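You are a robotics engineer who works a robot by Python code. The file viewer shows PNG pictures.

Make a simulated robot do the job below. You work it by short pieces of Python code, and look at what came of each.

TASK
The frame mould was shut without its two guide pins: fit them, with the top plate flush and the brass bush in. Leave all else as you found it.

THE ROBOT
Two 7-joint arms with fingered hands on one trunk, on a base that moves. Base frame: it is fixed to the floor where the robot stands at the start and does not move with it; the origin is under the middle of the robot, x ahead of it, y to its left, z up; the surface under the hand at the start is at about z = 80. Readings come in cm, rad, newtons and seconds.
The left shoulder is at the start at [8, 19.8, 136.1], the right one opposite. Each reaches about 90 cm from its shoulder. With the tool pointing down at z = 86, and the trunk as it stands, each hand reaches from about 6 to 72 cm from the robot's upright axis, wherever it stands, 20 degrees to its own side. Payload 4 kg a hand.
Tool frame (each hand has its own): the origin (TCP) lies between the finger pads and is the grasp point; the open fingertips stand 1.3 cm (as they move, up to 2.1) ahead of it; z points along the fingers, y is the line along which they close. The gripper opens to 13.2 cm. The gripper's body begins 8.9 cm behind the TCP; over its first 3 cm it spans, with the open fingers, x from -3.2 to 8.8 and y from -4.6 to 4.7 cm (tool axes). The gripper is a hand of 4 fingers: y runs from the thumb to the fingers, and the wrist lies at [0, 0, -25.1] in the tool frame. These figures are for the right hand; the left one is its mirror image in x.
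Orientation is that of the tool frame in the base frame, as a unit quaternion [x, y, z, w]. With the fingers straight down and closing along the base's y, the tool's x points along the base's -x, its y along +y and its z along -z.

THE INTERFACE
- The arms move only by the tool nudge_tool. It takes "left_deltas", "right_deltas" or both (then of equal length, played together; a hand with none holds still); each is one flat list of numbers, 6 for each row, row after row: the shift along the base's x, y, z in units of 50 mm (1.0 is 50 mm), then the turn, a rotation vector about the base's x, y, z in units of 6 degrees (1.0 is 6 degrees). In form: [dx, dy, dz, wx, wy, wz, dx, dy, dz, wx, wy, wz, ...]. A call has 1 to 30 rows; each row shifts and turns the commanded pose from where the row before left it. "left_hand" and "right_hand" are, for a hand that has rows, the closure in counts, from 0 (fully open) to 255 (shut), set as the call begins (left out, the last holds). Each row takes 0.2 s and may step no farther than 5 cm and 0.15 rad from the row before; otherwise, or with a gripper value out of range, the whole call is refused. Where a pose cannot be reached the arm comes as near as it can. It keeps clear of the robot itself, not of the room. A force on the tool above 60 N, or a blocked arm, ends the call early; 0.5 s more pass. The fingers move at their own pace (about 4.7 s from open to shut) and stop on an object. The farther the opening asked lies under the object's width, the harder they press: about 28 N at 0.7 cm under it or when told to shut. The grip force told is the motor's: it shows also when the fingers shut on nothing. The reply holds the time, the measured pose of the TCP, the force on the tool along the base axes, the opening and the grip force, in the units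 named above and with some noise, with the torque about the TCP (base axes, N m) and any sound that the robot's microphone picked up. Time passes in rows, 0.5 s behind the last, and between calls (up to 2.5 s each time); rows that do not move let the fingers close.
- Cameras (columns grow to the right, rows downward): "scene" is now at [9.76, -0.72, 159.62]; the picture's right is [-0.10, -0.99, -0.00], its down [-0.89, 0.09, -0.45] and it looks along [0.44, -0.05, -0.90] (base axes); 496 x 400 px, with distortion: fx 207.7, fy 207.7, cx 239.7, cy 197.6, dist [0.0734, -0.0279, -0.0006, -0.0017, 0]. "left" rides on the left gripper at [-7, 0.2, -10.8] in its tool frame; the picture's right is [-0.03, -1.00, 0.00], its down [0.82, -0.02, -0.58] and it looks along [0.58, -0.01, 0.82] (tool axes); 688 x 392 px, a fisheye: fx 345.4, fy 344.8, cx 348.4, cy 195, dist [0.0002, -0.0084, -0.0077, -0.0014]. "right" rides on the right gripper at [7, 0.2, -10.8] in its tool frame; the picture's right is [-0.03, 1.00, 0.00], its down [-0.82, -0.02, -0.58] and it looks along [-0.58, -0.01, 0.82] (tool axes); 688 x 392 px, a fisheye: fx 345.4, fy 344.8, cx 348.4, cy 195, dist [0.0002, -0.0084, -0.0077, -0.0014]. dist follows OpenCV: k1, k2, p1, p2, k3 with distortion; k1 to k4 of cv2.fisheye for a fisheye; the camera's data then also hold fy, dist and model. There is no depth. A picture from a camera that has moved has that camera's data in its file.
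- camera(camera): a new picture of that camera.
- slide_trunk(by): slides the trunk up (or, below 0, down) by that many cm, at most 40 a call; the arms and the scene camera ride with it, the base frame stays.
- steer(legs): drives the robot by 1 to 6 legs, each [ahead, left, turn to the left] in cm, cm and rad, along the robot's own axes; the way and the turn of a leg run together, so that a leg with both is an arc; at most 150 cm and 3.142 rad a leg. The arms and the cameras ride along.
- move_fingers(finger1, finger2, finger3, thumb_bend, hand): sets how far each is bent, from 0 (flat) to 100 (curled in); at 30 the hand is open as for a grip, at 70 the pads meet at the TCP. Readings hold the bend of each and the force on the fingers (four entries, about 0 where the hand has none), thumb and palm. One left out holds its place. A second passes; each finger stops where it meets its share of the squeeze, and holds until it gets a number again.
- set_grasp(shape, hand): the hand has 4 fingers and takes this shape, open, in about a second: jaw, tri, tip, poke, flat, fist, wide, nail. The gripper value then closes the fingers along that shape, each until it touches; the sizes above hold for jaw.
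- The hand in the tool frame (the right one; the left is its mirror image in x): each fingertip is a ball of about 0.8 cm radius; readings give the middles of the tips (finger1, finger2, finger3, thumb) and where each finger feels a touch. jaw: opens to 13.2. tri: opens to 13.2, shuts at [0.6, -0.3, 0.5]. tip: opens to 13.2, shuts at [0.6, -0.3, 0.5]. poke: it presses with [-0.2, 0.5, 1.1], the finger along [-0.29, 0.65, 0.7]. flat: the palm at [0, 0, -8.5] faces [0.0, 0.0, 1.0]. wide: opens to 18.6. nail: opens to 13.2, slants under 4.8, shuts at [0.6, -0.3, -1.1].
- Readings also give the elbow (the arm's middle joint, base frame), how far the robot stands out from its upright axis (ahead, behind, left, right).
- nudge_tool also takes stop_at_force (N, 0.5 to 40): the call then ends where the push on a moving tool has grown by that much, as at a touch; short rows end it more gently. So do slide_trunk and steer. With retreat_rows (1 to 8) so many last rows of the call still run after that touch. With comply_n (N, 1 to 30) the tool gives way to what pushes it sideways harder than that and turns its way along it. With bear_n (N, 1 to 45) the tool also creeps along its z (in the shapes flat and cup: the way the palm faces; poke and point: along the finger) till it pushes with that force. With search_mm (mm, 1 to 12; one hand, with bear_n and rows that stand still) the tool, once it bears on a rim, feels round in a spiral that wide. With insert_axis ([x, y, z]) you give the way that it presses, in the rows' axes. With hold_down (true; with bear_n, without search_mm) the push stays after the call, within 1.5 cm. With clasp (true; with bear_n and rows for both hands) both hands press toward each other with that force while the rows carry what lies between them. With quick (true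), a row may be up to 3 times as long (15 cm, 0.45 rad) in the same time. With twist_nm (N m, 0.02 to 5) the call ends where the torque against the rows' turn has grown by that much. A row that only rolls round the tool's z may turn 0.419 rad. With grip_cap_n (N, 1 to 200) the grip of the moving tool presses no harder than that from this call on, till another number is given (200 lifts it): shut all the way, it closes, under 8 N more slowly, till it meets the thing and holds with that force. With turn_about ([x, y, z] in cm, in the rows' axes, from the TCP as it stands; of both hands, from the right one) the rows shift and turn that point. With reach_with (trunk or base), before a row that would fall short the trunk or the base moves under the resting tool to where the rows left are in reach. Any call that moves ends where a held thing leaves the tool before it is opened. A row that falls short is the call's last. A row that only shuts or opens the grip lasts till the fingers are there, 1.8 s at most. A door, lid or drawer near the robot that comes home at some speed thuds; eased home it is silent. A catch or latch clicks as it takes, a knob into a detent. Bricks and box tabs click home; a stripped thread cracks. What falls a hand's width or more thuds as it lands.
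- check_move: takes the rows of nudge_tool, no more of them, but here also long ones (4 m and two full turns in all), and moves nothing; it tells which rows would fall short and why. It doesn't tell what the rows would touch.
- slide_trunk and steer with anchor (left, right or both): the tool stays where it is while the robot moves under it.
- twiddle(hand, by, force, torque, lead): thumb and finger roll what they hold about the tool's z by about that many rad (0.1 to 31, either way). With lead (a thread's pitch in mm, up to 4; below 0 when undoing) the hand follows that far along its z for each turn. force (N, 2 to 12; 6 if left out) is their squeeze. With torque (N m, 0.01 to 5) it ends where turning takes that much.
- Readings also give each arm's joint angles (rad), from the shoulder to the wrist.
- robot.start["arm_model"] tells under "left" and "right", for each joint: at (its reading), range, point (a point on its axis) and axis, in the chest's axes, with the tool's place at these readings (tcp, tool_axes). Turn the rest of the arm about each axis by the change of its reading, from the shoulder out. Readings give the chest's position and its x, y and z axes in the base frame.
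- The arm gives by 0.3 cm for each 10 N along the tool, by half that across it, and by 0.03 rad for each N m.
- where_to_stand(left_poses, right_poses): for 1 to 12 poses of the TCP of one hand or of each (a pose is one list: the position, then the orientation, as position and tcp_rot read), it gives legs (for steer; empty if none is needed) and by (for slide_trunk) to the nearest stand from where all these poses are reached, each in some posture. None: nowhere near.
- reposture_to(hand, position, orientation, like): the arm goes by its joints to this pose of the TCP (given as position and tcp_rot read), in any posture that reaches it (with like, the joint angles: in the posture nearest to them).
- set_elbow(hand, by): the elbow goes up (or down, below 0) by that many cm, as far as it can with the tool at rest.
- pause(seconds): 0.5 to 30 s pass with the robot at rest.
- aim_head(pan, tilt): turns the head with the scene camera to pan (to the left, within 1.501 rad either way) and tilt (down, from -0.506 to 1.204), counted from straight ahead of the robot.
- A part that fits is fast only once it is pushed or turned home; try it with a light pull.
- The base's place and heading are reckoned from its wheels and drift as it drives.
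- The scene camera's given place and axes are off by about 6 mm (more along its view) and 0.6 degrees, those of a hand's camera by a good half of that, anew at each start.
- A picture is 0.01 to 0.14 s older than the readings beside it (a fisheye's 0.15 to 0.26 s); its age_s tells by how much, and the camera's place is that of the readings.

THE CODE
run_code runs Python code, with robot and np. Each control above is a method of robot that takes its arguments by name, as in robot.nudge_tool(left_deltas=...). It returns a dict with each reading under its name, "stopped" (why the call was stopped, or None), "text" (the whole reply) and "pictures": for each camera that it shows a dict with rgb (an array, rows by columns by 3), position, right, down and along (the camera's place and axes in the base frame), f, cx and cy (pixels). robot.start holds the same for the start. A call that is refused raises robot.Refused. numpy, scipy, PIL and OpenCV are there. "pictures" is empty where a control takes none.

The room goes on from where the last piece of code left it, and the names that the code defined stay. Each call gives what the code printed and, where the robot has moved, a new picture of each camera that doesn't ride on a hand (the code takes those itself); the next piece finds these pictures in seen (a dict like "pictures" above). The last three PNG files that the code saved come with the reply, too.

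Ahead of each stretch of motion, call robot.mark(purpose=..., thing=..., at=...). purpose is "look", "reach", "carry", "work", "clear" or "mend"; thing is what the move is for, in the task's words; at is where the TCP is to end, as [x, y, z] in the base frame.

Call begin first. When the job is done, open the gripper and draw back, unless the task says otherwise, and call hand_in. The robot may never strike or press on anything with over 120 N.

Request:
begin()

```text
The code runs in /workdir/runs/start0.
time_s: 0.0
left_position: [43.23, 15.27, 97.11]
left_tcp_rot: [0.0, 1.0, -0.001, 0.0]
left_ft_force: [0.9, 0.3, 0.6]
left_wrist_torque: [0.0, -0.03, 0.05]
left_gripper_width: 13.18
left_grip_force: 0.0
left_shape: jaw
left_bend: [30.0, 30.0, 30.0, 30.0]
left_finger forces: [0.0, 0.0, 0.0, 0.0, 0.0, 0.0]
left_fingertips: [[-1.8, 7.39, 0.48], [1.77, 7.44, 0.58], [1.82, -7.4, 0.52], [-1.78, -7.42, 0.48]]
left_joint angles: [-0.131, -0.506, 1.3, 1.225, 1.977, 2.717, -2.604]
left_elbow: [14.28, 18.92, 112.18]
right_position: [46.73, -26.0, 94.38]
right_tcp_rot: [0.0, 1.0, 0.001, 0.0]
right_ft_force: [-0.3, 1.0, -0.1]
right_wrist_torque: [0.0, 0.0, 0.02]
right_gripper_width: 13.18
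right_grip_force: 0.1
right_shape: jaw
right_bend: [30.0, 30.0, 30.0, 30.0]
right_finger forces: [0.1, 0.0, 0.0, 0.1, 0.0, 0.0]
right_fingertips: [[1.82, 7.39, 0.47], [-1.75, 7.41, 0.51], [-1.68, -7.45, 0.51], [1.8, -7.42, 0.45]]
right_joint angles: [0.162, -0.166, 0.831, 1.398, 1.847, 2.861, 0.113]
right_elbow: [18.31, -21.06, 108.52]
trunk travel left (down, up): [-77.1, 6.9]
robot x, y, heading: [0.27, -0.28, -0.004]
stands out: [52.8, 27.5, 27.5, 34.4]
chest position: [0.18, -0.02, 135.98]
chest axes: [[1.0, 0.0, -0.0017], [0.0, 1.0, 0.0003], [0.0017, -0.0003, 1.0]]
head pan, tilt: [-0.105, 1.107]
at 0 s; pictures: scene
```

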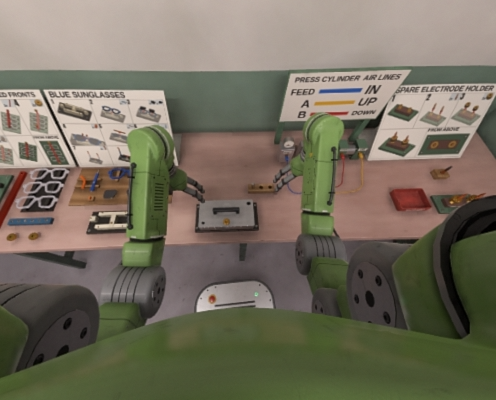

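```python
from PIL import Image
import cv2, json
print(robot.start.keys())
def snap(cam, name=None, scale=2):
    r = robot.camera(camera=cam)
    p = r['pictures'][cam]
    im = Image.fromarray(p['rgb'])
    im = im.resize((im.width*scale, im.height*scale), Image.LANCZOS)
    im.save(name or f'{cam}.png')
    return p
S0 = snap('scene', scale=3)
L0 = snap('left'); R0 = snap('right')
print({k:v for k,v in S0.items() if k!='rgb'})
print({k:v for k,v in L0.items() if k!='rgb'})
print({k:v for k,v in R0.items() if k!='rgb'})
print(robot.start['arm_model'])
```

```text
dict_keys(['stopped', 'text', 'time_s', 'left_position', 'left_tcp_rot', 'left_ft_force', 'left_wrist_torque', 'left_gripper_width', 'left_grip_force', 'left_shape', 'left_bend', 'left_finger forces', 'left_fingertips', 'left_joint angles', 'left_elbow', 'right_position', 'right_tcp_rot', 'right_ft_force', 'right_wrist_torque', 'right_gripper_width', 'right_grip_force', 'right_shape', 'right_bend', 'right_finger forces', 'right_fingertips', 'right_joint angles', 'right_elbow', 'trunk travel left (down, up)', 'robot x, y, heading', 'stands out', 'chest position', 'chest axes', 'head pan, tilt', 'pictures', 'arm_model'])
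{'position': array([  9.76,  -0.72, 159.62]), 'right': array([-1.049e-01, -9.945e-01, -1.000e-04]), 'down': array([-0.8902,  0.0939, -0.4458]), 'along': array([ 0.4434, -0.0467, -0.8951]), 'f': 207.7, 'cx': 239.7, 'cy': 197.6, 'fy': 207.7, 'dist': array([ 0.0734, -0.0279, -0.0006, -0.0017,  0.    ]), 'model': 'radial', 'age_s': 0.019}
{'position': array([ 50.43,  15.29, 107.84]), 'right': array([ 2.450e-02, -9.997e-01,  9.000e-04]), 'down': array([-0.8159, -0.0194,  0.5779]), 'along': array([-0.5777, -0.0149, -0.8161]), 'f': 345.4, 'cx': 348.4, 'cy': 195.0, 'fy': 344.8, 'dist': array([ 0.0002, -0.0084, -0.0077, -0.0014]), 'model': 'fisheye', 'age_s': 0.242}
{'position': array([ 39.67, -25.96, 105.39]), 'right': array([ 2.670e-02,  9.997e-01, -1.000e-04]), 'down': array([ 0.8163, -0.0217,  0.5772]), 'along': array([ 0.577 , -0.0155, -0.8166]), 'f': 345.4, 'cx': 348.4, 'cy': 195.0, 'fy': 344.8, 'dist': array([ 0.0002, -0.0084, -0.0077, -0.0014]), 'model': 'fisheye', 'age_s': 0.198}
{'left': {'at': [-0.13073, -0.50562, 1.30062, 1.2247, 1.97763, 2.71695, -2.60421], 'range': [[-1.8675, 1.8675], [-1.15192, 2.16421], [-0.45379, 1.65806], [0.03491, 2.56563], [-2.86234, 2.86234], [-2.86234, 2.86234], [-3.00197, 3.00197]], 'point': [[7.74, 19.79, 10.03], [7.76, 19.79, 0.02], [-0.28, 20.84, -14.68], [14.12, 18.95, -23.85], [24.4, 17.6, -22.84], [42.91, 15.17, -13.8], [42.93, 15.17, -20.8]], 'axis': [[-0.0017, 0.0003, 1.0], [-0.1303, -0.9915, 0.0], [-0.1303, -0.9915, 0.0], [-0.1303, -0.9915, 0.0], [-0.8925, 0.1173, -0.4355], [-0.7451, 0.4435, 0.4981], [-0.0026, 0.0004, 1.0]], 'slides': [False, False, False, False, False, False, False], 'tcp': [42.98, 15.16, -38.94], 'tool_axes': [[-1.0, 0.0002, -0.0026], [0.0002, 1.0, -0.0003], [0.0026, -0.0004, -1.0]]}, 'right': {'at': [0.16249, -0.16668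, 0.83113, 1.39731, 1.84656, 2.86094, 0.11327], 'range': [[-1.8675, 1.8675], [-1.15192, 2.16421], [-0.45379, 1.65806], [0.03491, 2.56563], [-2.86234, 2.86234], [-2.86234, 2.86234], [-3.00197, 3.00197]], 'point': [[7.74, -19.72, 10.04], [7.76, -19.72, 0.03], [5.04, -19.27, -16.53], [18.08, -21.41, -27.51], [28.25, -23.08, -26.06], [46.29, -26.03, -16.25], [46.31, -26.03, -23.25]], 'axis': [[0.0017, -0.0003, -1.0], [-0.1617, -0.9868, 0.0], [-0.1617, -0.9868, 0.0], [-0.1617, -0.9868, 0.0], [0.8694, -0.1425, 0.4732], [0.862, 0.0976, -0.4974], [0.0032, 0.0, -1.0]], 'slides': [False, False, False, False, False, False, False], 'tcp': [46.37, -26.03, -41.38], 'tool_axes': [[-1.0, 0.0002, -0.0032], [0.0002, 1.0, 0.0], [0.0032, 0.0, -1.0]]}}
at 0 s; pictures: scene.png, left.png, right.png
```

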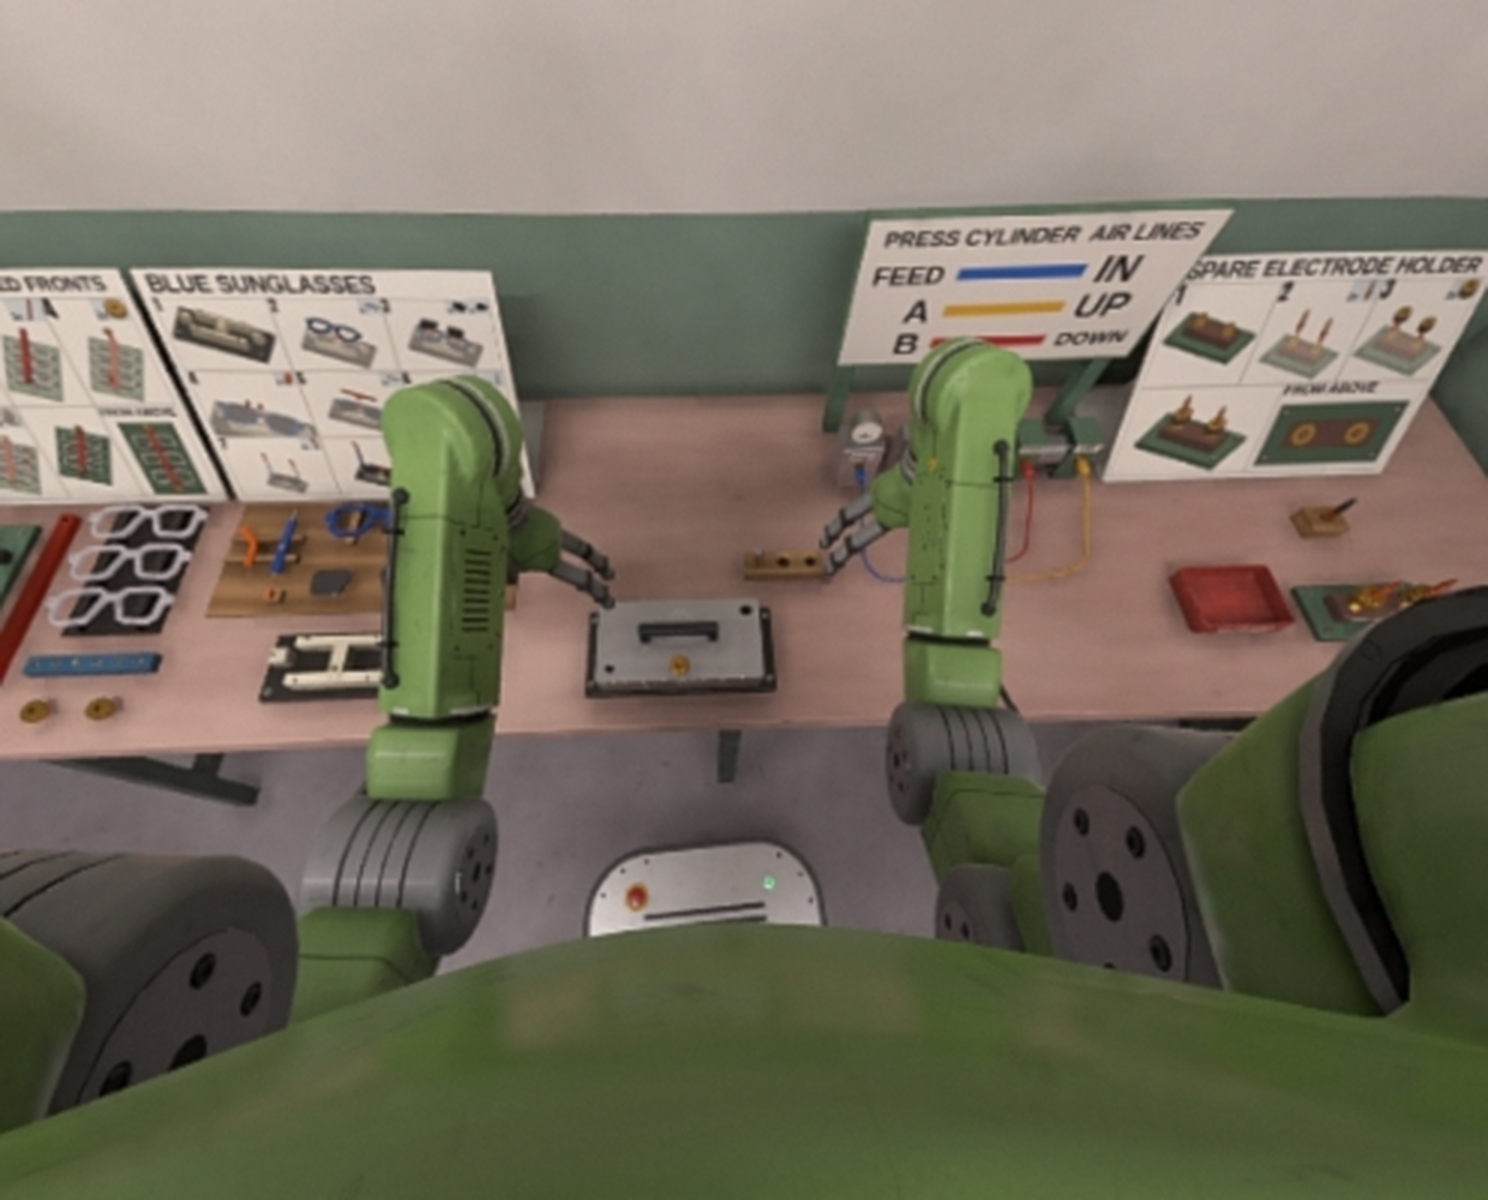

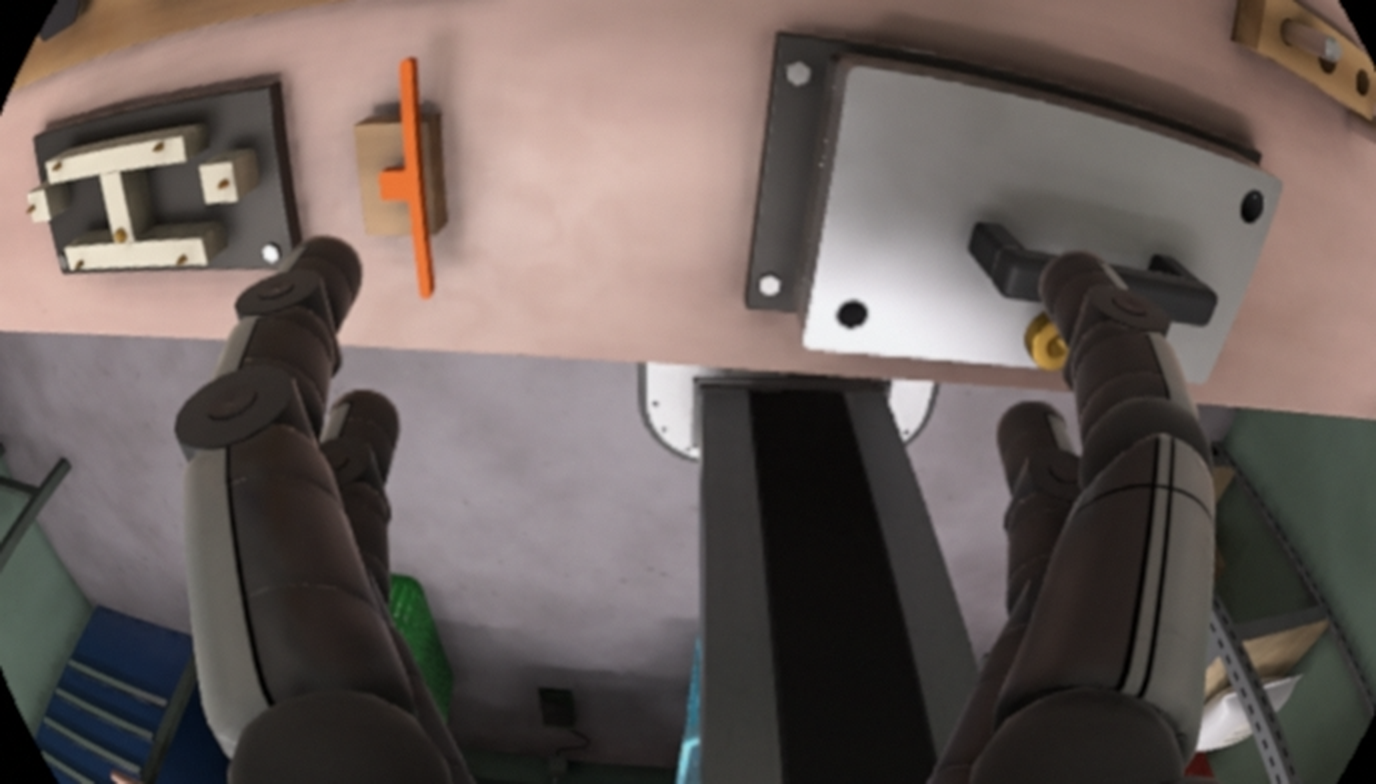

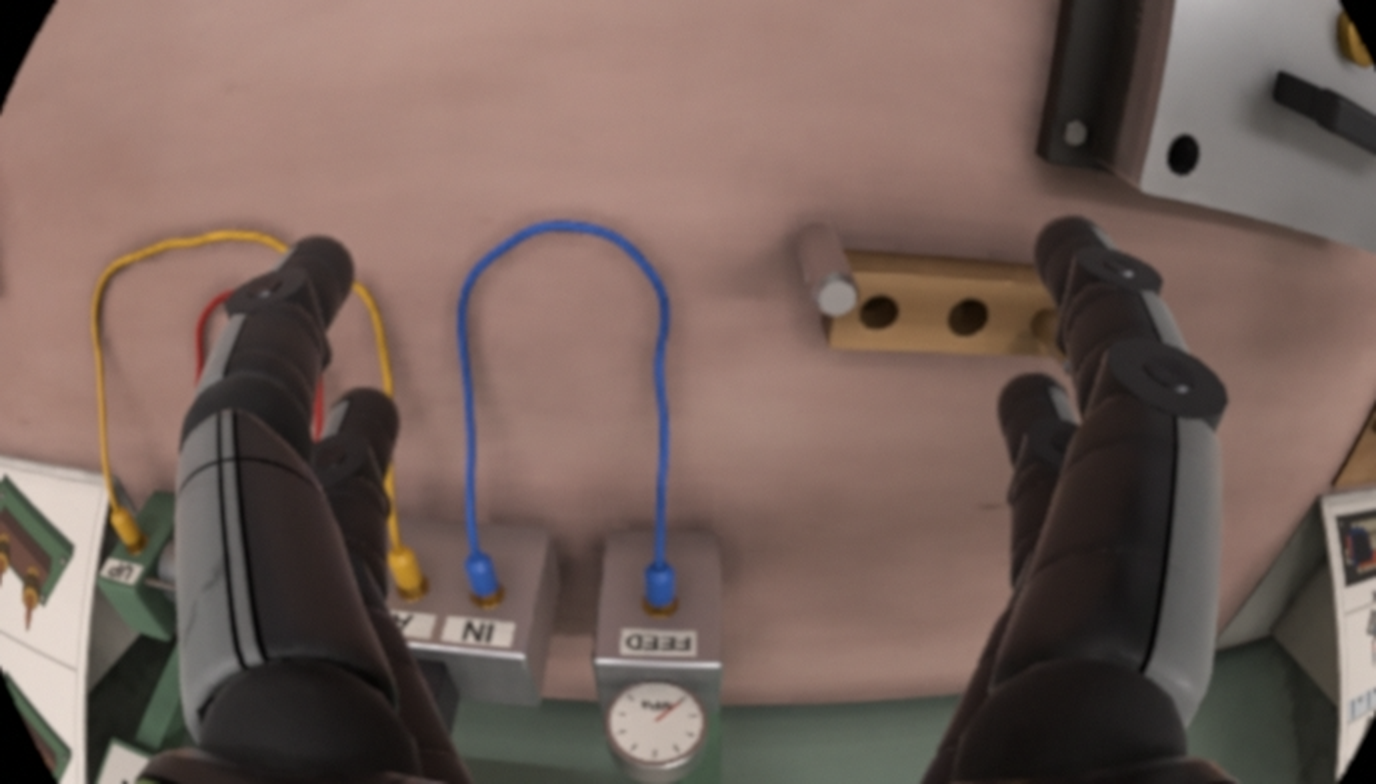

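```python
def avg(cam, n=6):
    ps=[robot.camera(camera=cam)['pictures'][cam] for _ in range(n)]
    p=dict(ps[-1]); p['rgb']=np.mean([q['rgb'].astype(float) for q in ps],axis=0).round().astype(np.uint8)
    for k in ['position','right','down','along']:
        p[k]=np.mean([q[k] for q in ps],axis=0)
    return p
def crop(p, box, s, name, gamma=1.0, grid=0):
    a=p['rgb']
    if gamma!=1: a=(255*(a/255.)**gamma).astype(np.uint8)
    im=Image.fromarray(a).crop(box)
    im=im.resize((im.width*s, im.height*s), Image.BICUBIC)
    if grid:
        from PIL import ImageDraw
        d=ImageDraw.Draw(im)
        for x in range((box[0]//grid+1)*grid, box[2], grid):
            X=(x-box[0]+.5)*s; d.line([(X,0),(X,8)],fill=(255,255,0)); d.text((X+2,8),str(x),fill=(255,255,0))
        for y in range((box[1]//grid+1)*grid, box[3], grid):
            Y=(y-box[1]+.5)*s; d.line([(0,Y),(8,Y)],fill=(255,255,0)); d.text((10,Y-4),str(y),fill=(255,255,0))
    im.save(name); return im
S0=avg('scene'); L0=avg('left'); R0=avg('right')
crop(S0,(180,165,300,245),11,'a.png',grid=10)
crop(L0,(580,0,688,80),11,'b.png',grid=10)
crop(R0,(380,90,560,200),7,'c.png',grid=10)
```

```text
at 0 s; pictures: a.png, b.png, c.png
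```

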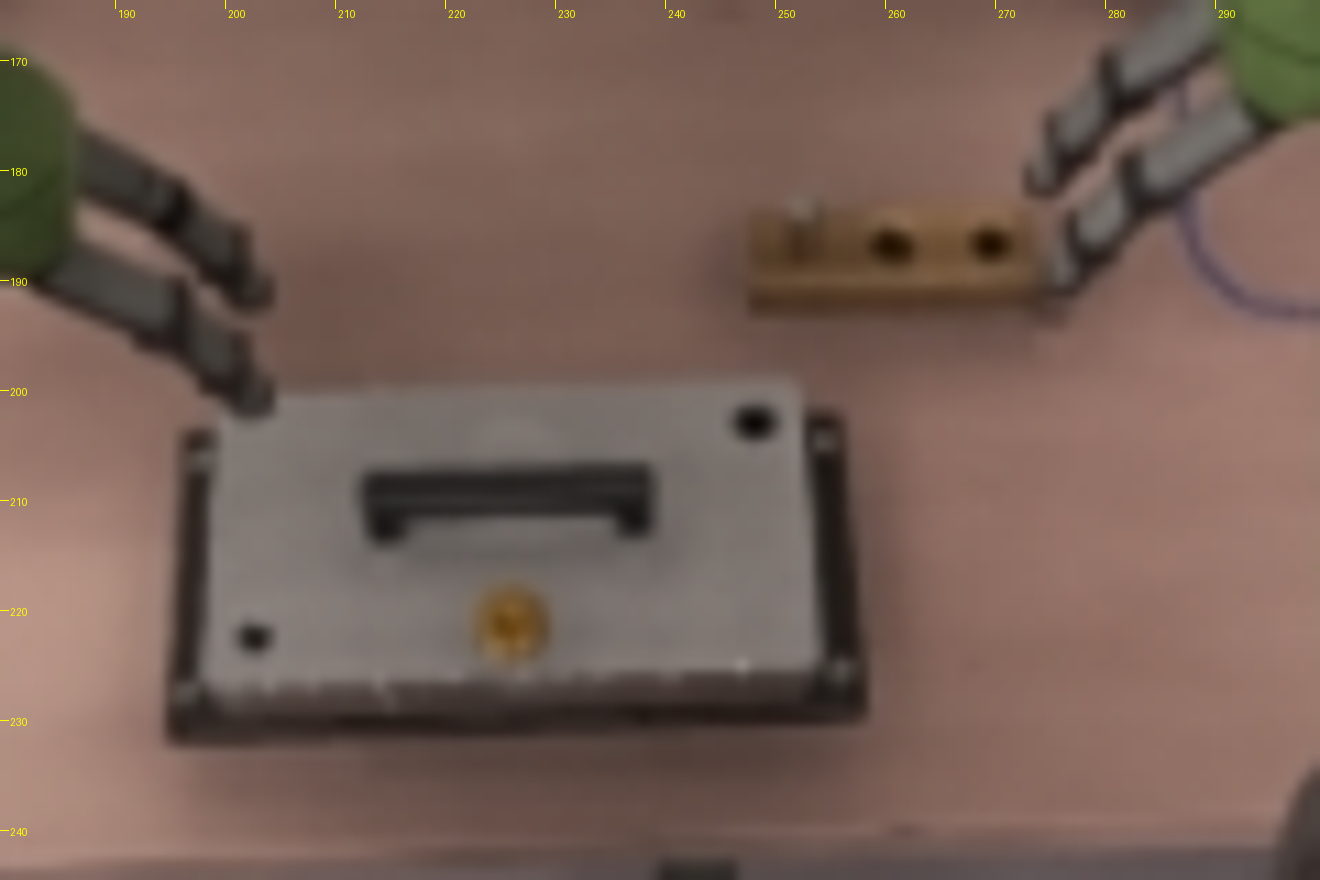

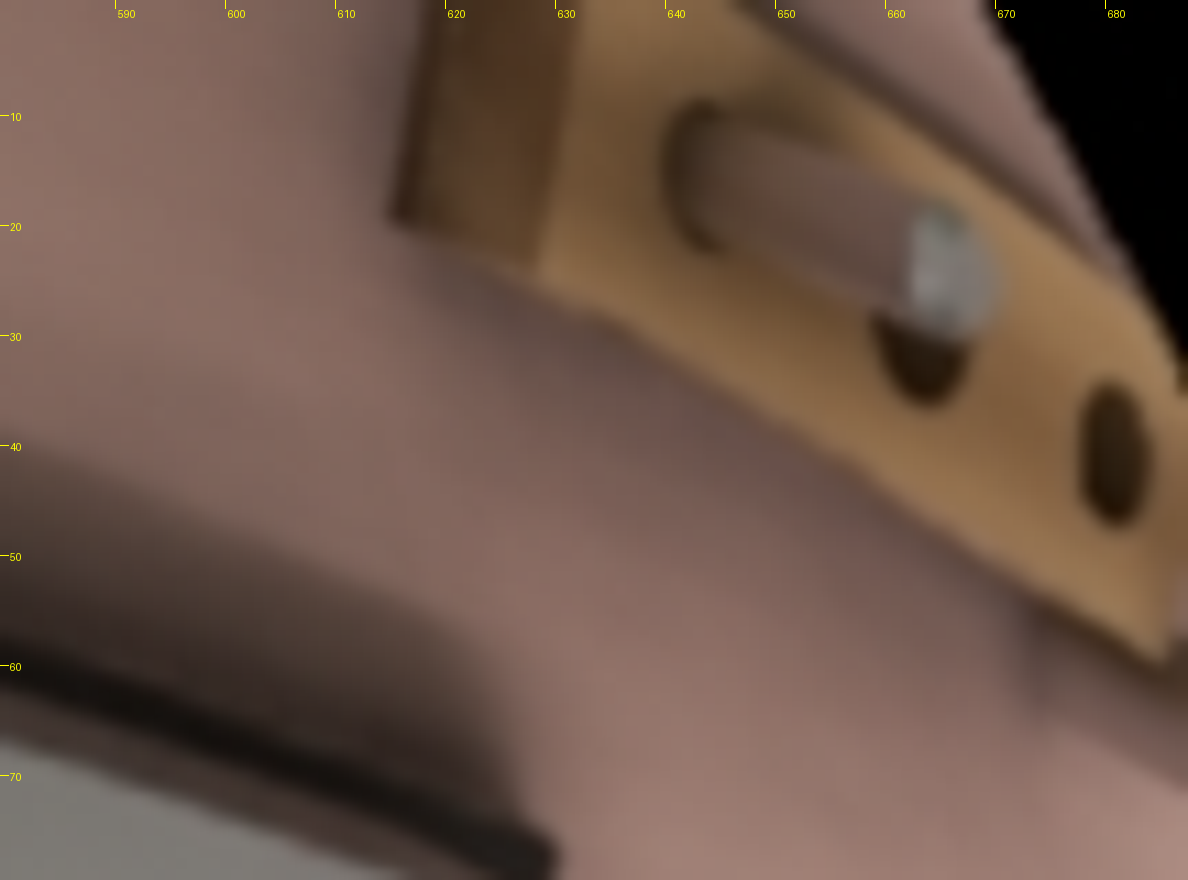

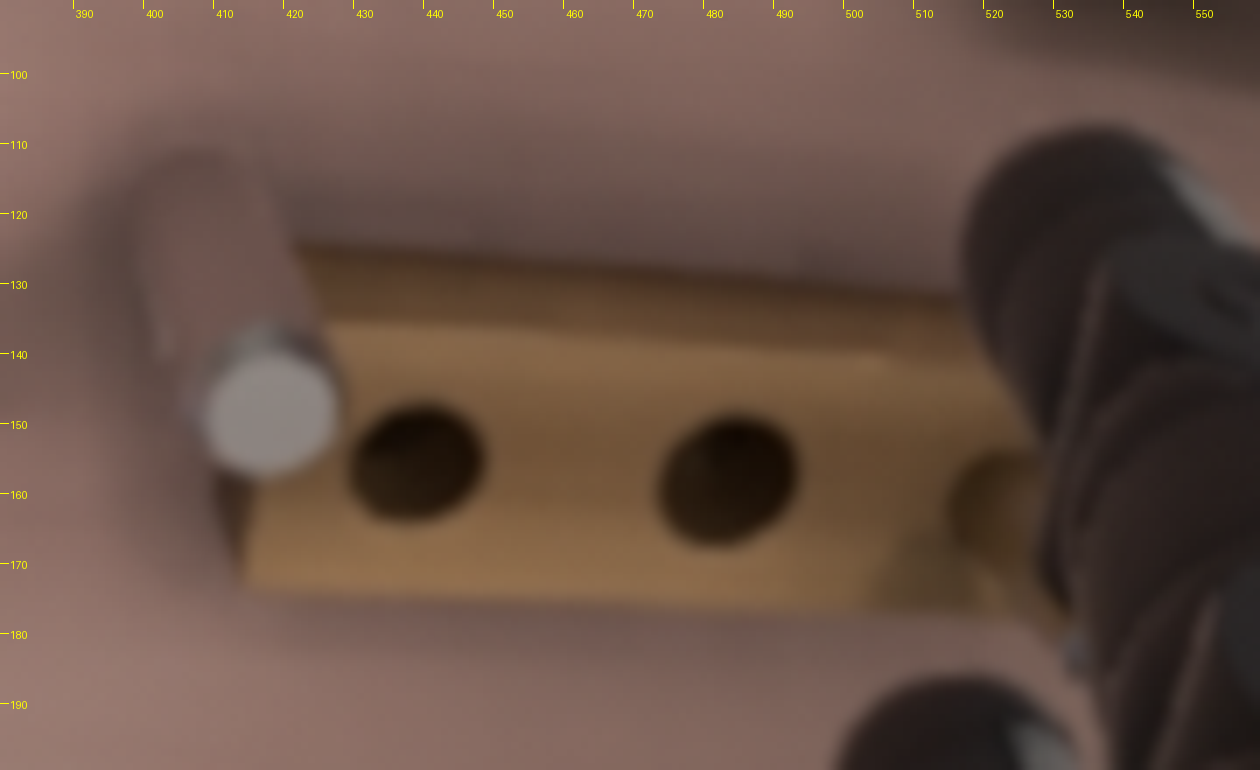

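```python
def ray(p,u,v):
    K=np.array([[p['f'],0,p['cx']],[0,p.get('fy',p['f']),p['cy']],[0,0,1]])
    pt=np.array([[[u,v]]],float)
    if p['model']=='fisheye': n=cv2.fisheye.undistortPoints(pt,K,np.array(p['dist'],float).reshape(4,1))[0,0]
    else: n=cv2.undistortPoints(pt,K,np.array(p['dist'],float))[0,0]
    d=n[0]*np.array(p['right'])+n[1]*np.array(p['down'])+np.array(p['along'])
    return np.array(p['position'],float), d/np.linalg.norm(d)
def atz(p,u,v,z):
    o,d=ray(p,u,v); return o+d*(z-o[2])/d[2]
def proj(p,X):
    X=np.atleast_2d(np.array(X,float))-p['position']
    Xc=np.stack([X@p['right'],X@p['down'],X@p['along']],1)
    K=np.array([[p['f'],0,p['cx']],[0,p.get('fy',p['f']),p['cy']],[0,0,1]])
    if p['model']=='fisheye': uv,_=cv2.fisheye.projectPoints(Xc.reshape(-1,1,3),np.zeros(3),np.zeros(3),K,np.array(p['dist'],float).reshape(4,1))
    else: uv,_=cv2.projectPoints(Xc.reshape(-1,1,3),np.zeros(3),np.zeros(3),K,np.array(p['dist'],float))
    return uv.reshape(-1,2)
def tri(*obs):
    A=np.zeros((3,3));b=np.zeros(3);rs=[]
    for p,u,v in obs:
        o,d=ray(p,u,v);M=np.eye(3)-np.outer(d,d);A+=M;b+=M@o;rs.append((o,M))
    X=np.linalg.solve(A,b)
    return X.round(2),[round(float(np.linalg.norm(M@(X-o))),2) for o,M in rs]
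np.set_printoptions(precision=3,suppress=True)
crop(L0,(360,0,660,200),5,'a.png',grid=10,gamma=.8)
crop(R0,(500,0,688,140),7,'b.png',grid=10,gamma=.7)
crop(L0,(470,90,650,200),8,'c.png',grid=10,gamma=.8)
```

```text
at 0 s; pictures: a.png, b.png, c.png
```

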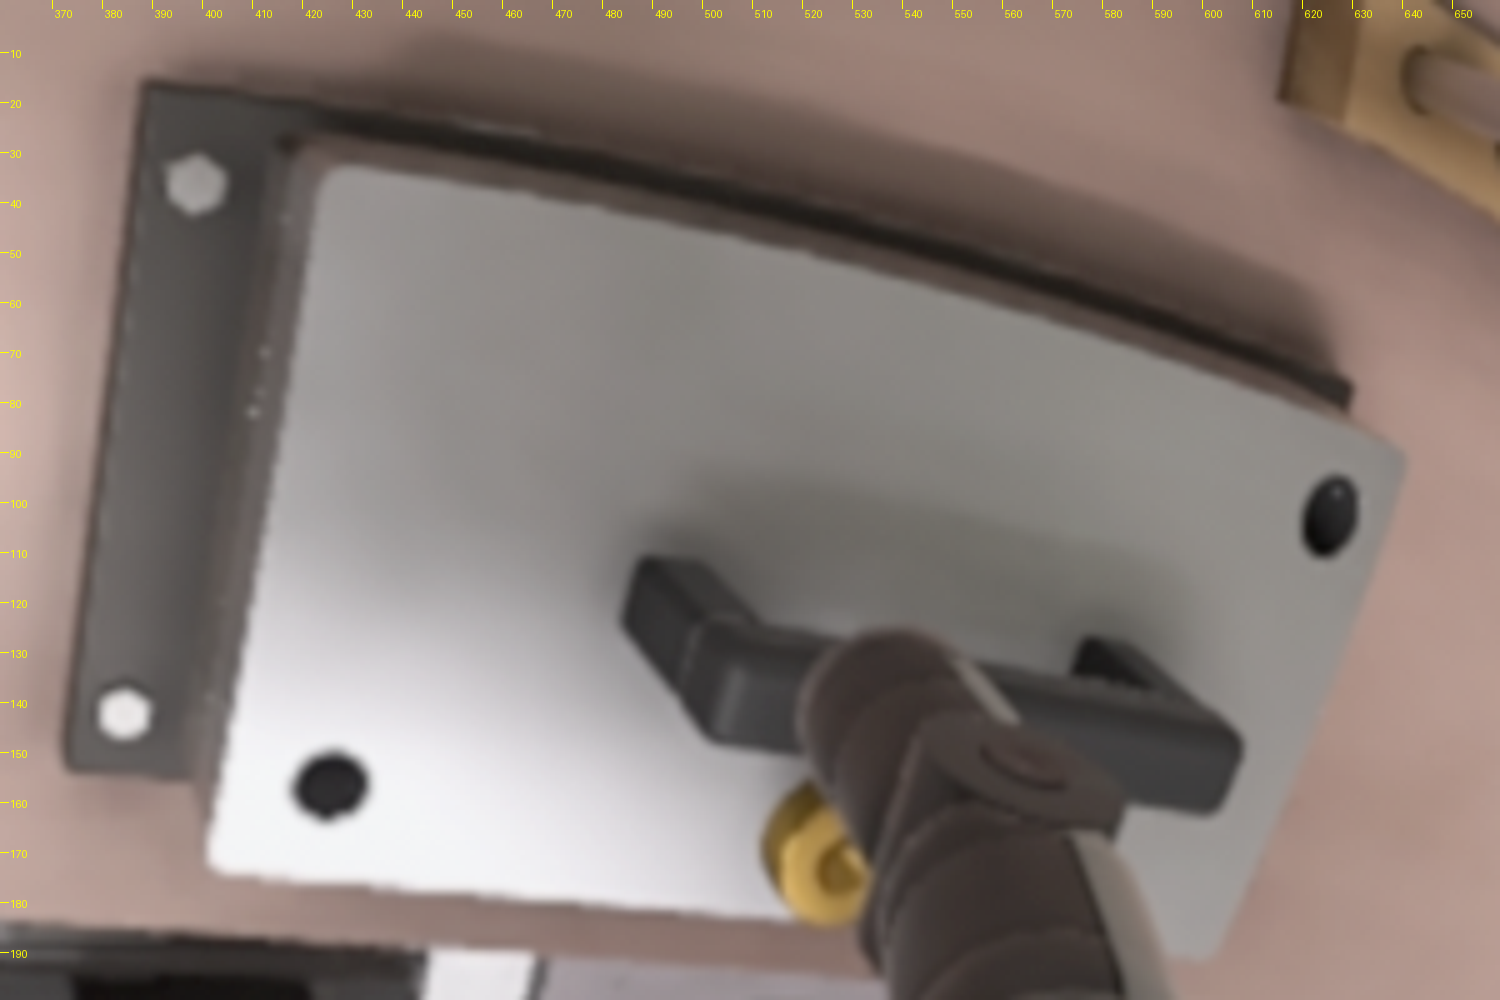

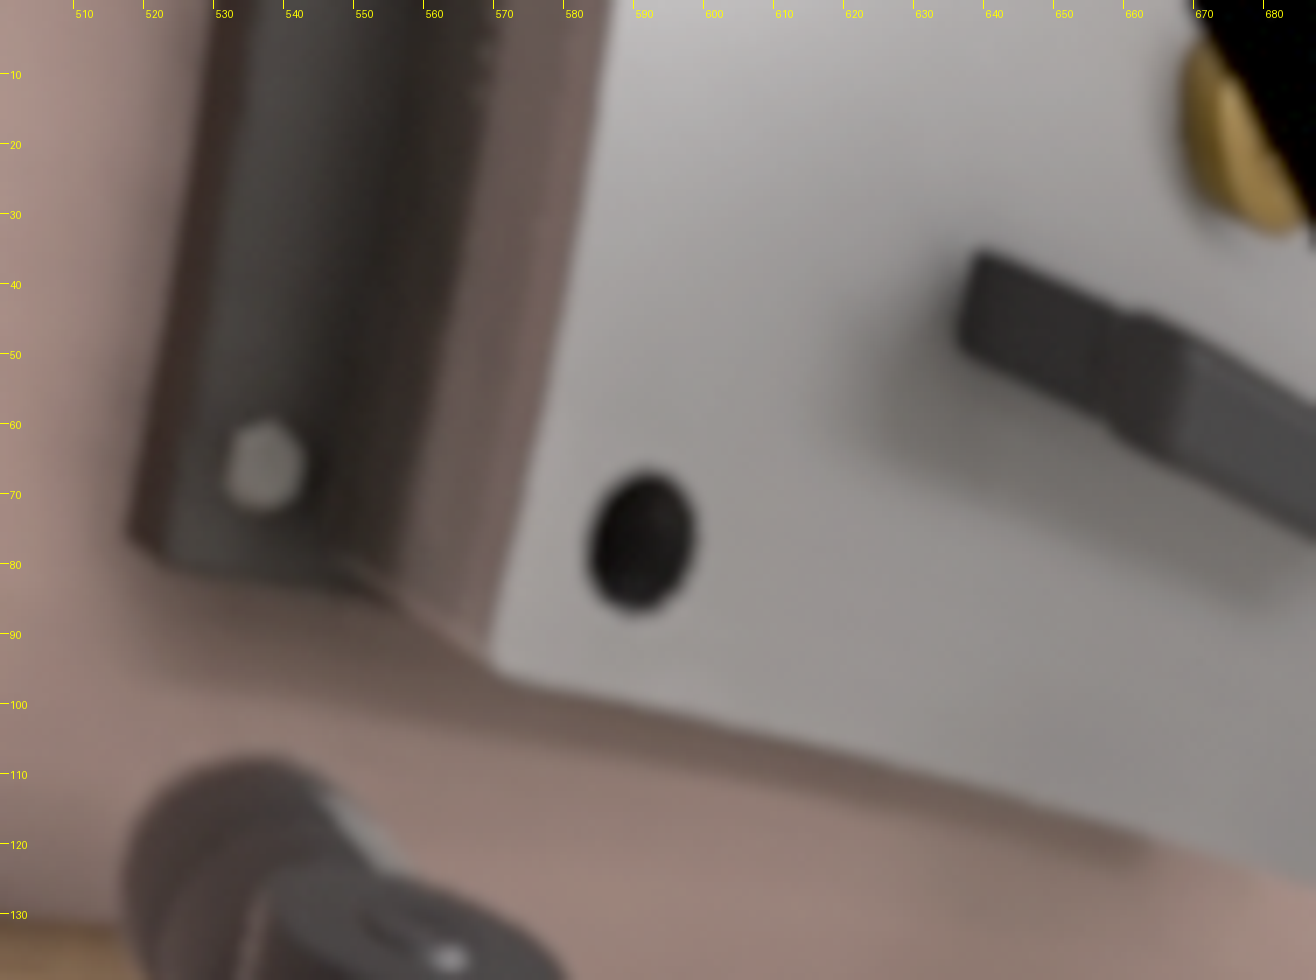

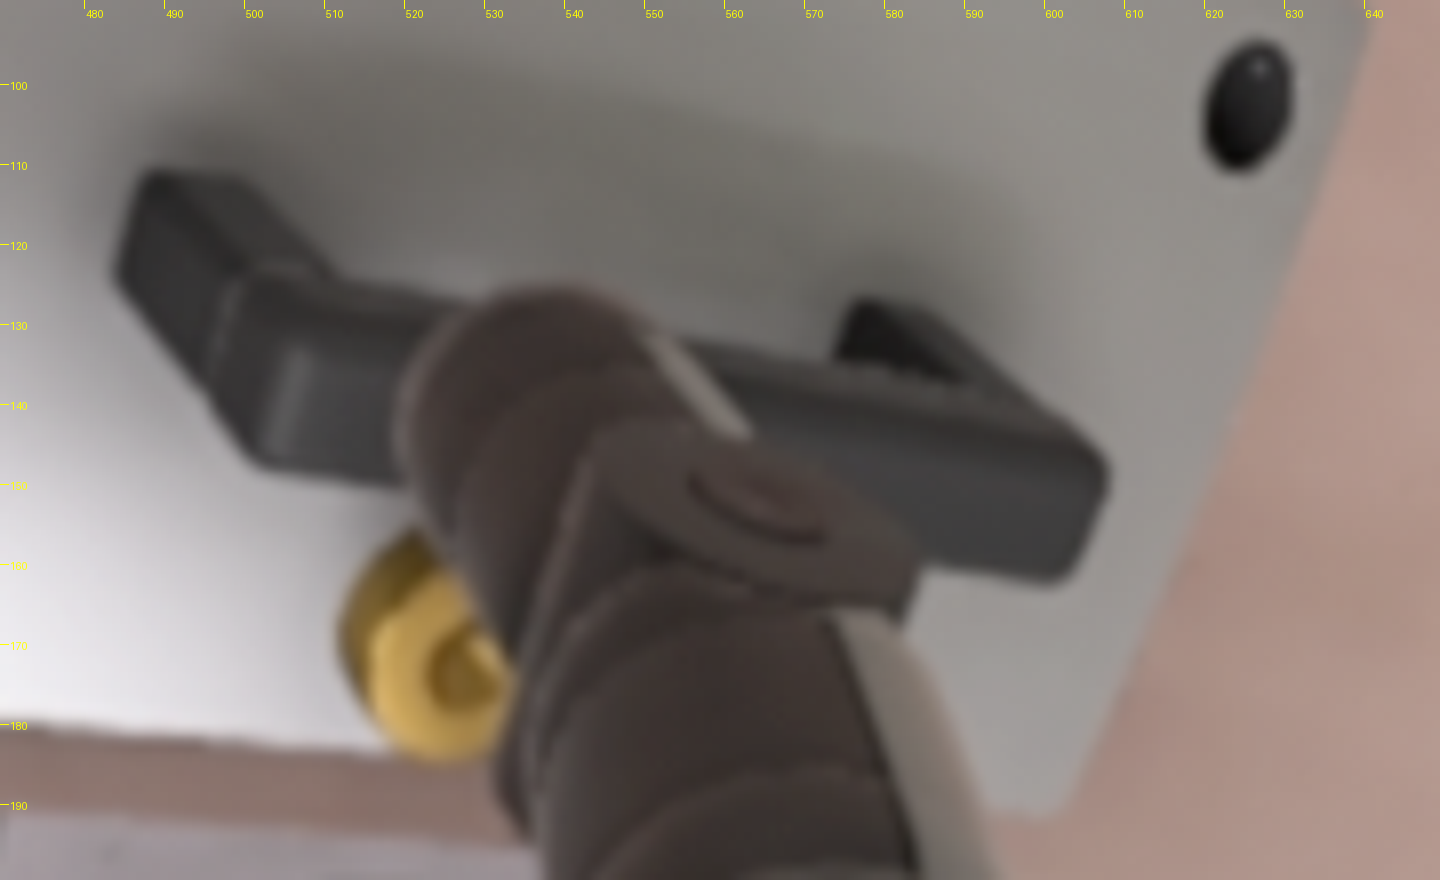

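```python
print('big hole',tri((S0,248,202.8),(L0,625.6,102.7),(R0,591.2,77)), tri((L0,625.6,102.7),(R0,591.2,77)))
print('small hole',tri((S0,202.6,222.5),(L0,425.6,156.6)))
print('block hole R',tri((S0,269.5,186.7),(L0,680.8,40.8),(R0,439,155.5)),tri((L0,680.8,40.8),(R0,439,155.5)))
print('block hole M',tri((S0,260.5,186.8),(L0,663,29.8),(R0,483.7,158.3)))
print('thin pin top',tri((S0,252.7,183.6),(L0,666,24)))
print('thin pin foot',tri((S0,252,187),(L0,643.8,15.5),(R0,523.5,162.5)))
print('plate FR corner',tri((S0,252,198.6),(L0,641.5,89.5),(R0,568.5,95.5)))
print('bolt FR', tri((S0,254.4,204.3),(R0,537,66)))
print('bolt FL', tri((S0,197.8,206),(L0,398.7,36.2)))
print('bolt NL', tri((S0,196.6,227.4),(L0,384.4,142.2)))
print('bush', tri((S0,226,221.2),(L0,527,173)))
print('base FR bottom', tri((S0,256,202.3),(R0,517.8,76)))
print('handle R top', tri((S0,238.6,208.8),(L0,605,155),(R0,667,57)))
print('handle L top', tri((S0,212.5,209.4),(L0,504,140)))
def rect(p,z,x0,x1,y0,y1,res=0.025):
    xs=np.arange(x1,x0,-res); ys=np.arange(y1,y0,-res)
    Y,X=np.meshgrid(ys,xs)
    P=np.stack([X.ravel(),Y.ravel(),np.full(X.size,z)],1)
    uv=proj(p,P).astype(np.float32).reshape(X.shape+(2,))
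    bad=((P-p['position'])@p['along']<=0.1).reshape(X.shape); uv[bad]=-10
    return cv2.remap(p['rgb'],uv[...,0],uv[...,1],cv2.INTER_CUBIC)
def showrect(p,z,x0,x1,y0,y1,name,res=0.025,gamma=1.0):
    a=rect(p,z,x0,x1,y0,y1,res)
    if gamma!=1: a=(255*(a/255.)**gamma).astype(np.uint8)
    a=np.ascontiguousarray(a)
    for x in range(int(np.ceil(x0)),int(x1)+1):
        r=int(round((x1-x)/res)); cv2.line(a,(0,r),(12,r),(255,255,0),1); cv2.putText(a,str(x),(14,r+4),0,.4,(255,255,0),1)
        for y in range(int(np.ceil(y0)),int(y1)+1):
            c=int(round((y1-y)/res)); cv2.circle(a,(c,r),1,(0,255,255),-1)
    for y in range(int(np.ceil(y0)),int(y1)+1):
        c=int(round((y1-y)/res)); cv2.line(a,(c,0),(c,12),(255,255,0),1); cv2.putText(a,str(y),(c-10,24),0,.4,(255,255,0),1)
    Image.fromarray(a).save(name)
```

```text
big hole (array([44.47, -8.37, 84.85]), [0.75, 0.68, 0.34]) (array([44.52, -8.99, 85.02]), [0.22, 0.22])
small hole (array([37.91,  9.75, 85.32]), [0.67, 0.67])
block hole R (array([ 52.57, -18.77,  82.07]), [0.87, 0.65, 0.4]) (array([ 52.72, -19.27,  82.24]), [0.25, 0.25])
block hole M (array([ 52.75, -14.91,  82.14]), [0.81, 0.55, 0.42])
thin pin top (array([ 52.72, -10.78,  86.03]), [0.64, 0.64])
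thin pin foot (array([ 53.05, -11.2 ,  82.25]), [0.79, 0.6, 0.35])
plate FR corner (array([ 46.13, -10.16,  84.84]), [0.71, 0.62, 0.35])
bolt FR (array([ 45.32, -10.74,  79.94]), [0.11, 0.11])
bolt FL (array([46.34, 12.05, 82.31]), [0.59, 0.59])
bolt NL (array([37.36, 12.57, 81.95]), [0.68, 0.68])
bush (array([37.31,  1.08, 86.14]), [0.62, 0.62])
base FR bottom (array([ 46.74, -11.72,  78.64]), [0.15, 0.15])
handle R top (array([40.84, -4.17, 88.44]), [0.74, 0.69, 0.22])
handle L top (array([41.38,  5.57, 88.99]), [0.64, 0.64])
at 0 s; pictures: none, as the robot has not moved
```

```python
showrect(L0,84.8,32,56,-16,16,'a.png',gamma=.8)
showrect(R0,84.8,32,58,-26,4,'b.png',gamma=.8)
showrect(R0,80,42,58,-28,-6,'c.png',res=.016,gamma=.8)
```

```text
at 0 s; pictures: a.png, b.png, c.png
```

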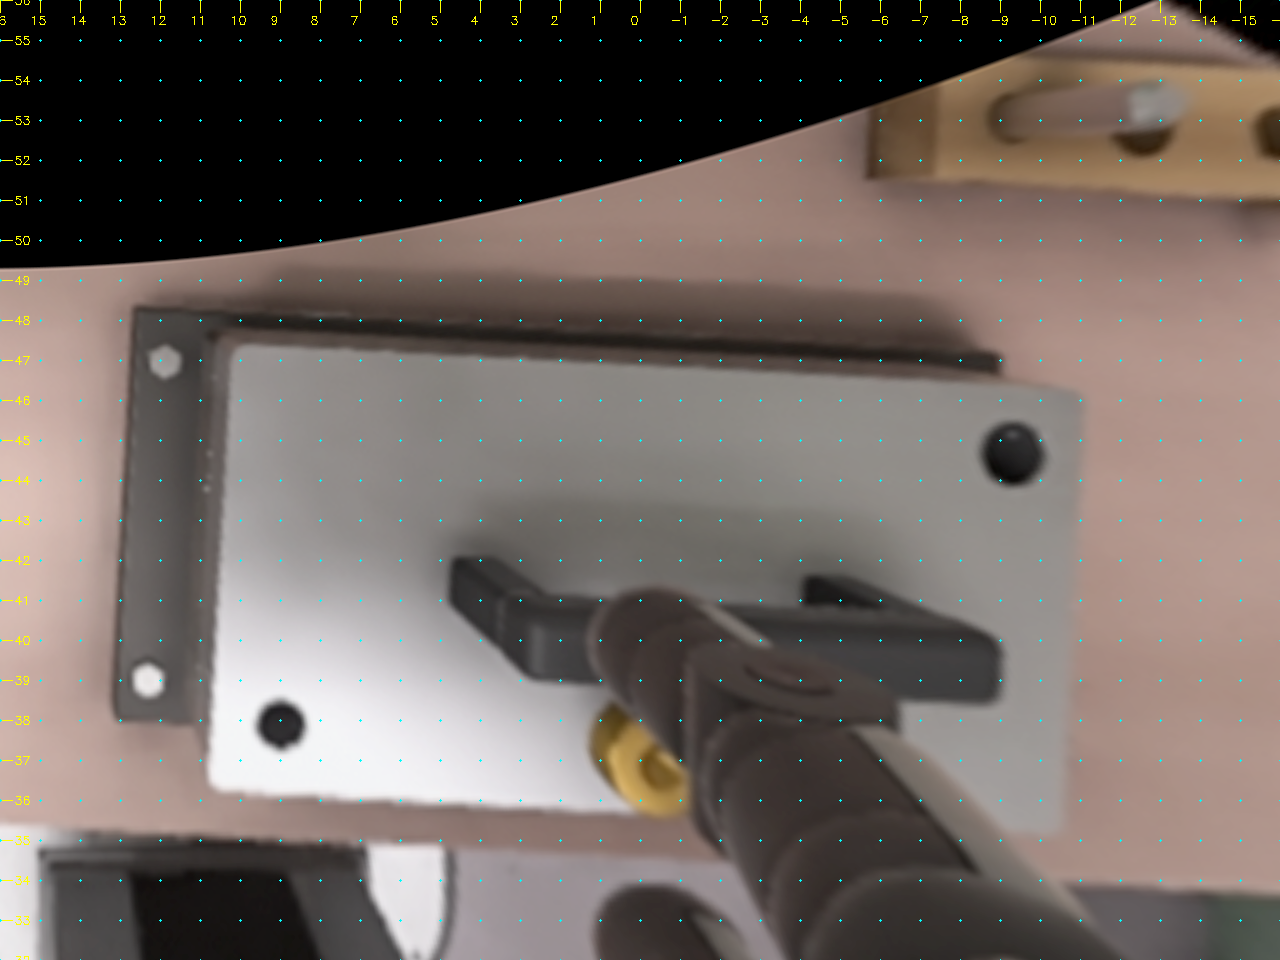

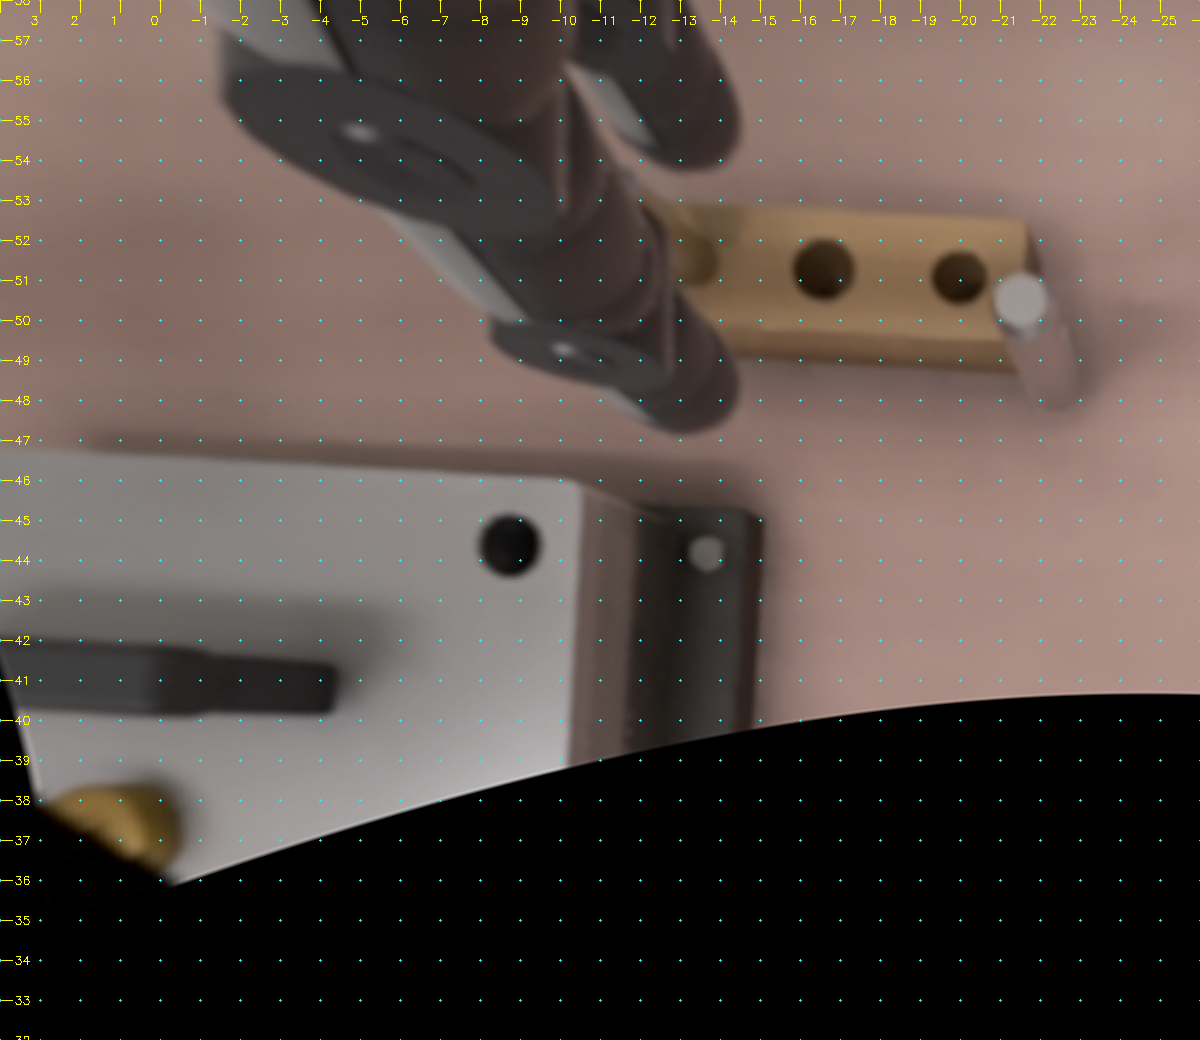

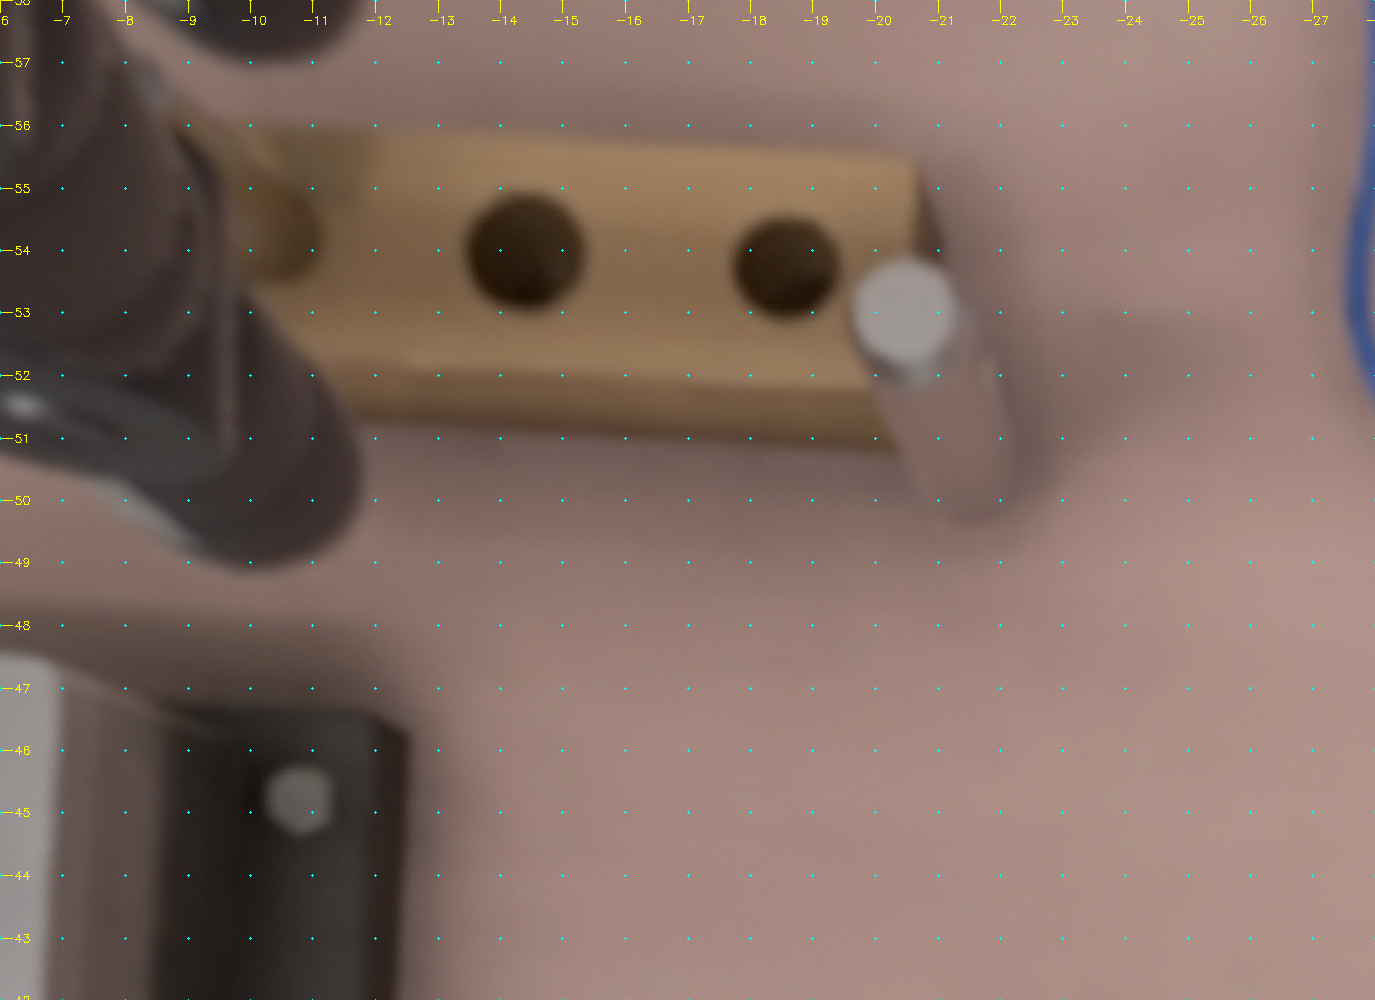

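```python
from scipy.spatial.transform import Rotation as Rot
r=robot.camera(camera='right'); print(r.keys()); print(r['text'])
for i in range(4):
    r=robot.camera(camera='right'); p=r['pictures']['right']; print(r.get('right_position'), r.get('right_tcp_rot'), p['position'], p['along'])
for i in range(3):
    r=robot.camera(camera='left'); p=r['pictures']['left']; print(r.get('left_position'), r.get('left_tcp_rot'), p['position'], p['along'])
crop(R0,(385,100,445,170),14,'a.png',grid=10)
a=R0['rgb'][100:170,385:445].astype(float); g=a.mean(2); 
ch=(a[...,0]-a[...,2])/g
def nz(x,lo=1,hi=99):
    l,h=np.percentile(x,[lo,hi]); return np.clip((x-l)/(h-l),0,1)*255
im=np.hstack([nz(np.clip(g,75,125)),nz(np.clip(ch,.15,.45))]).astype(np.uint8)
Image.fromarray(im).resize((120*11,70*11),Image.BICUBIC).save('b.png')
```

```text
dict_keys(['stopped', 'text', 'taken', 'pictures'])
taken
None None [ 39.67 -25.96 105.39] [ 0.577 -0.015 -0.817]
None None [ 39.67 -25.96 105.39] [ 0.577 -0.015 -0.817]
None None [ 39.67 -25.96 105.39] [ 0.577 -0.015 -0.817]
None None [ 39.67 -25.96 105.39] [ 0.577 -0.015 -0.817]
None None [ 50.43  15.29 107.84] [-0.578 -0.015 -0.816]
None None [ 50.43  15.29 107.84] [-0.578 -0.015 -0.816]
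None None [ 50.43  15.29 107.84] [-0.578 -0.015 -0.816]
at 0 s; pictures: a.png, b.png
```

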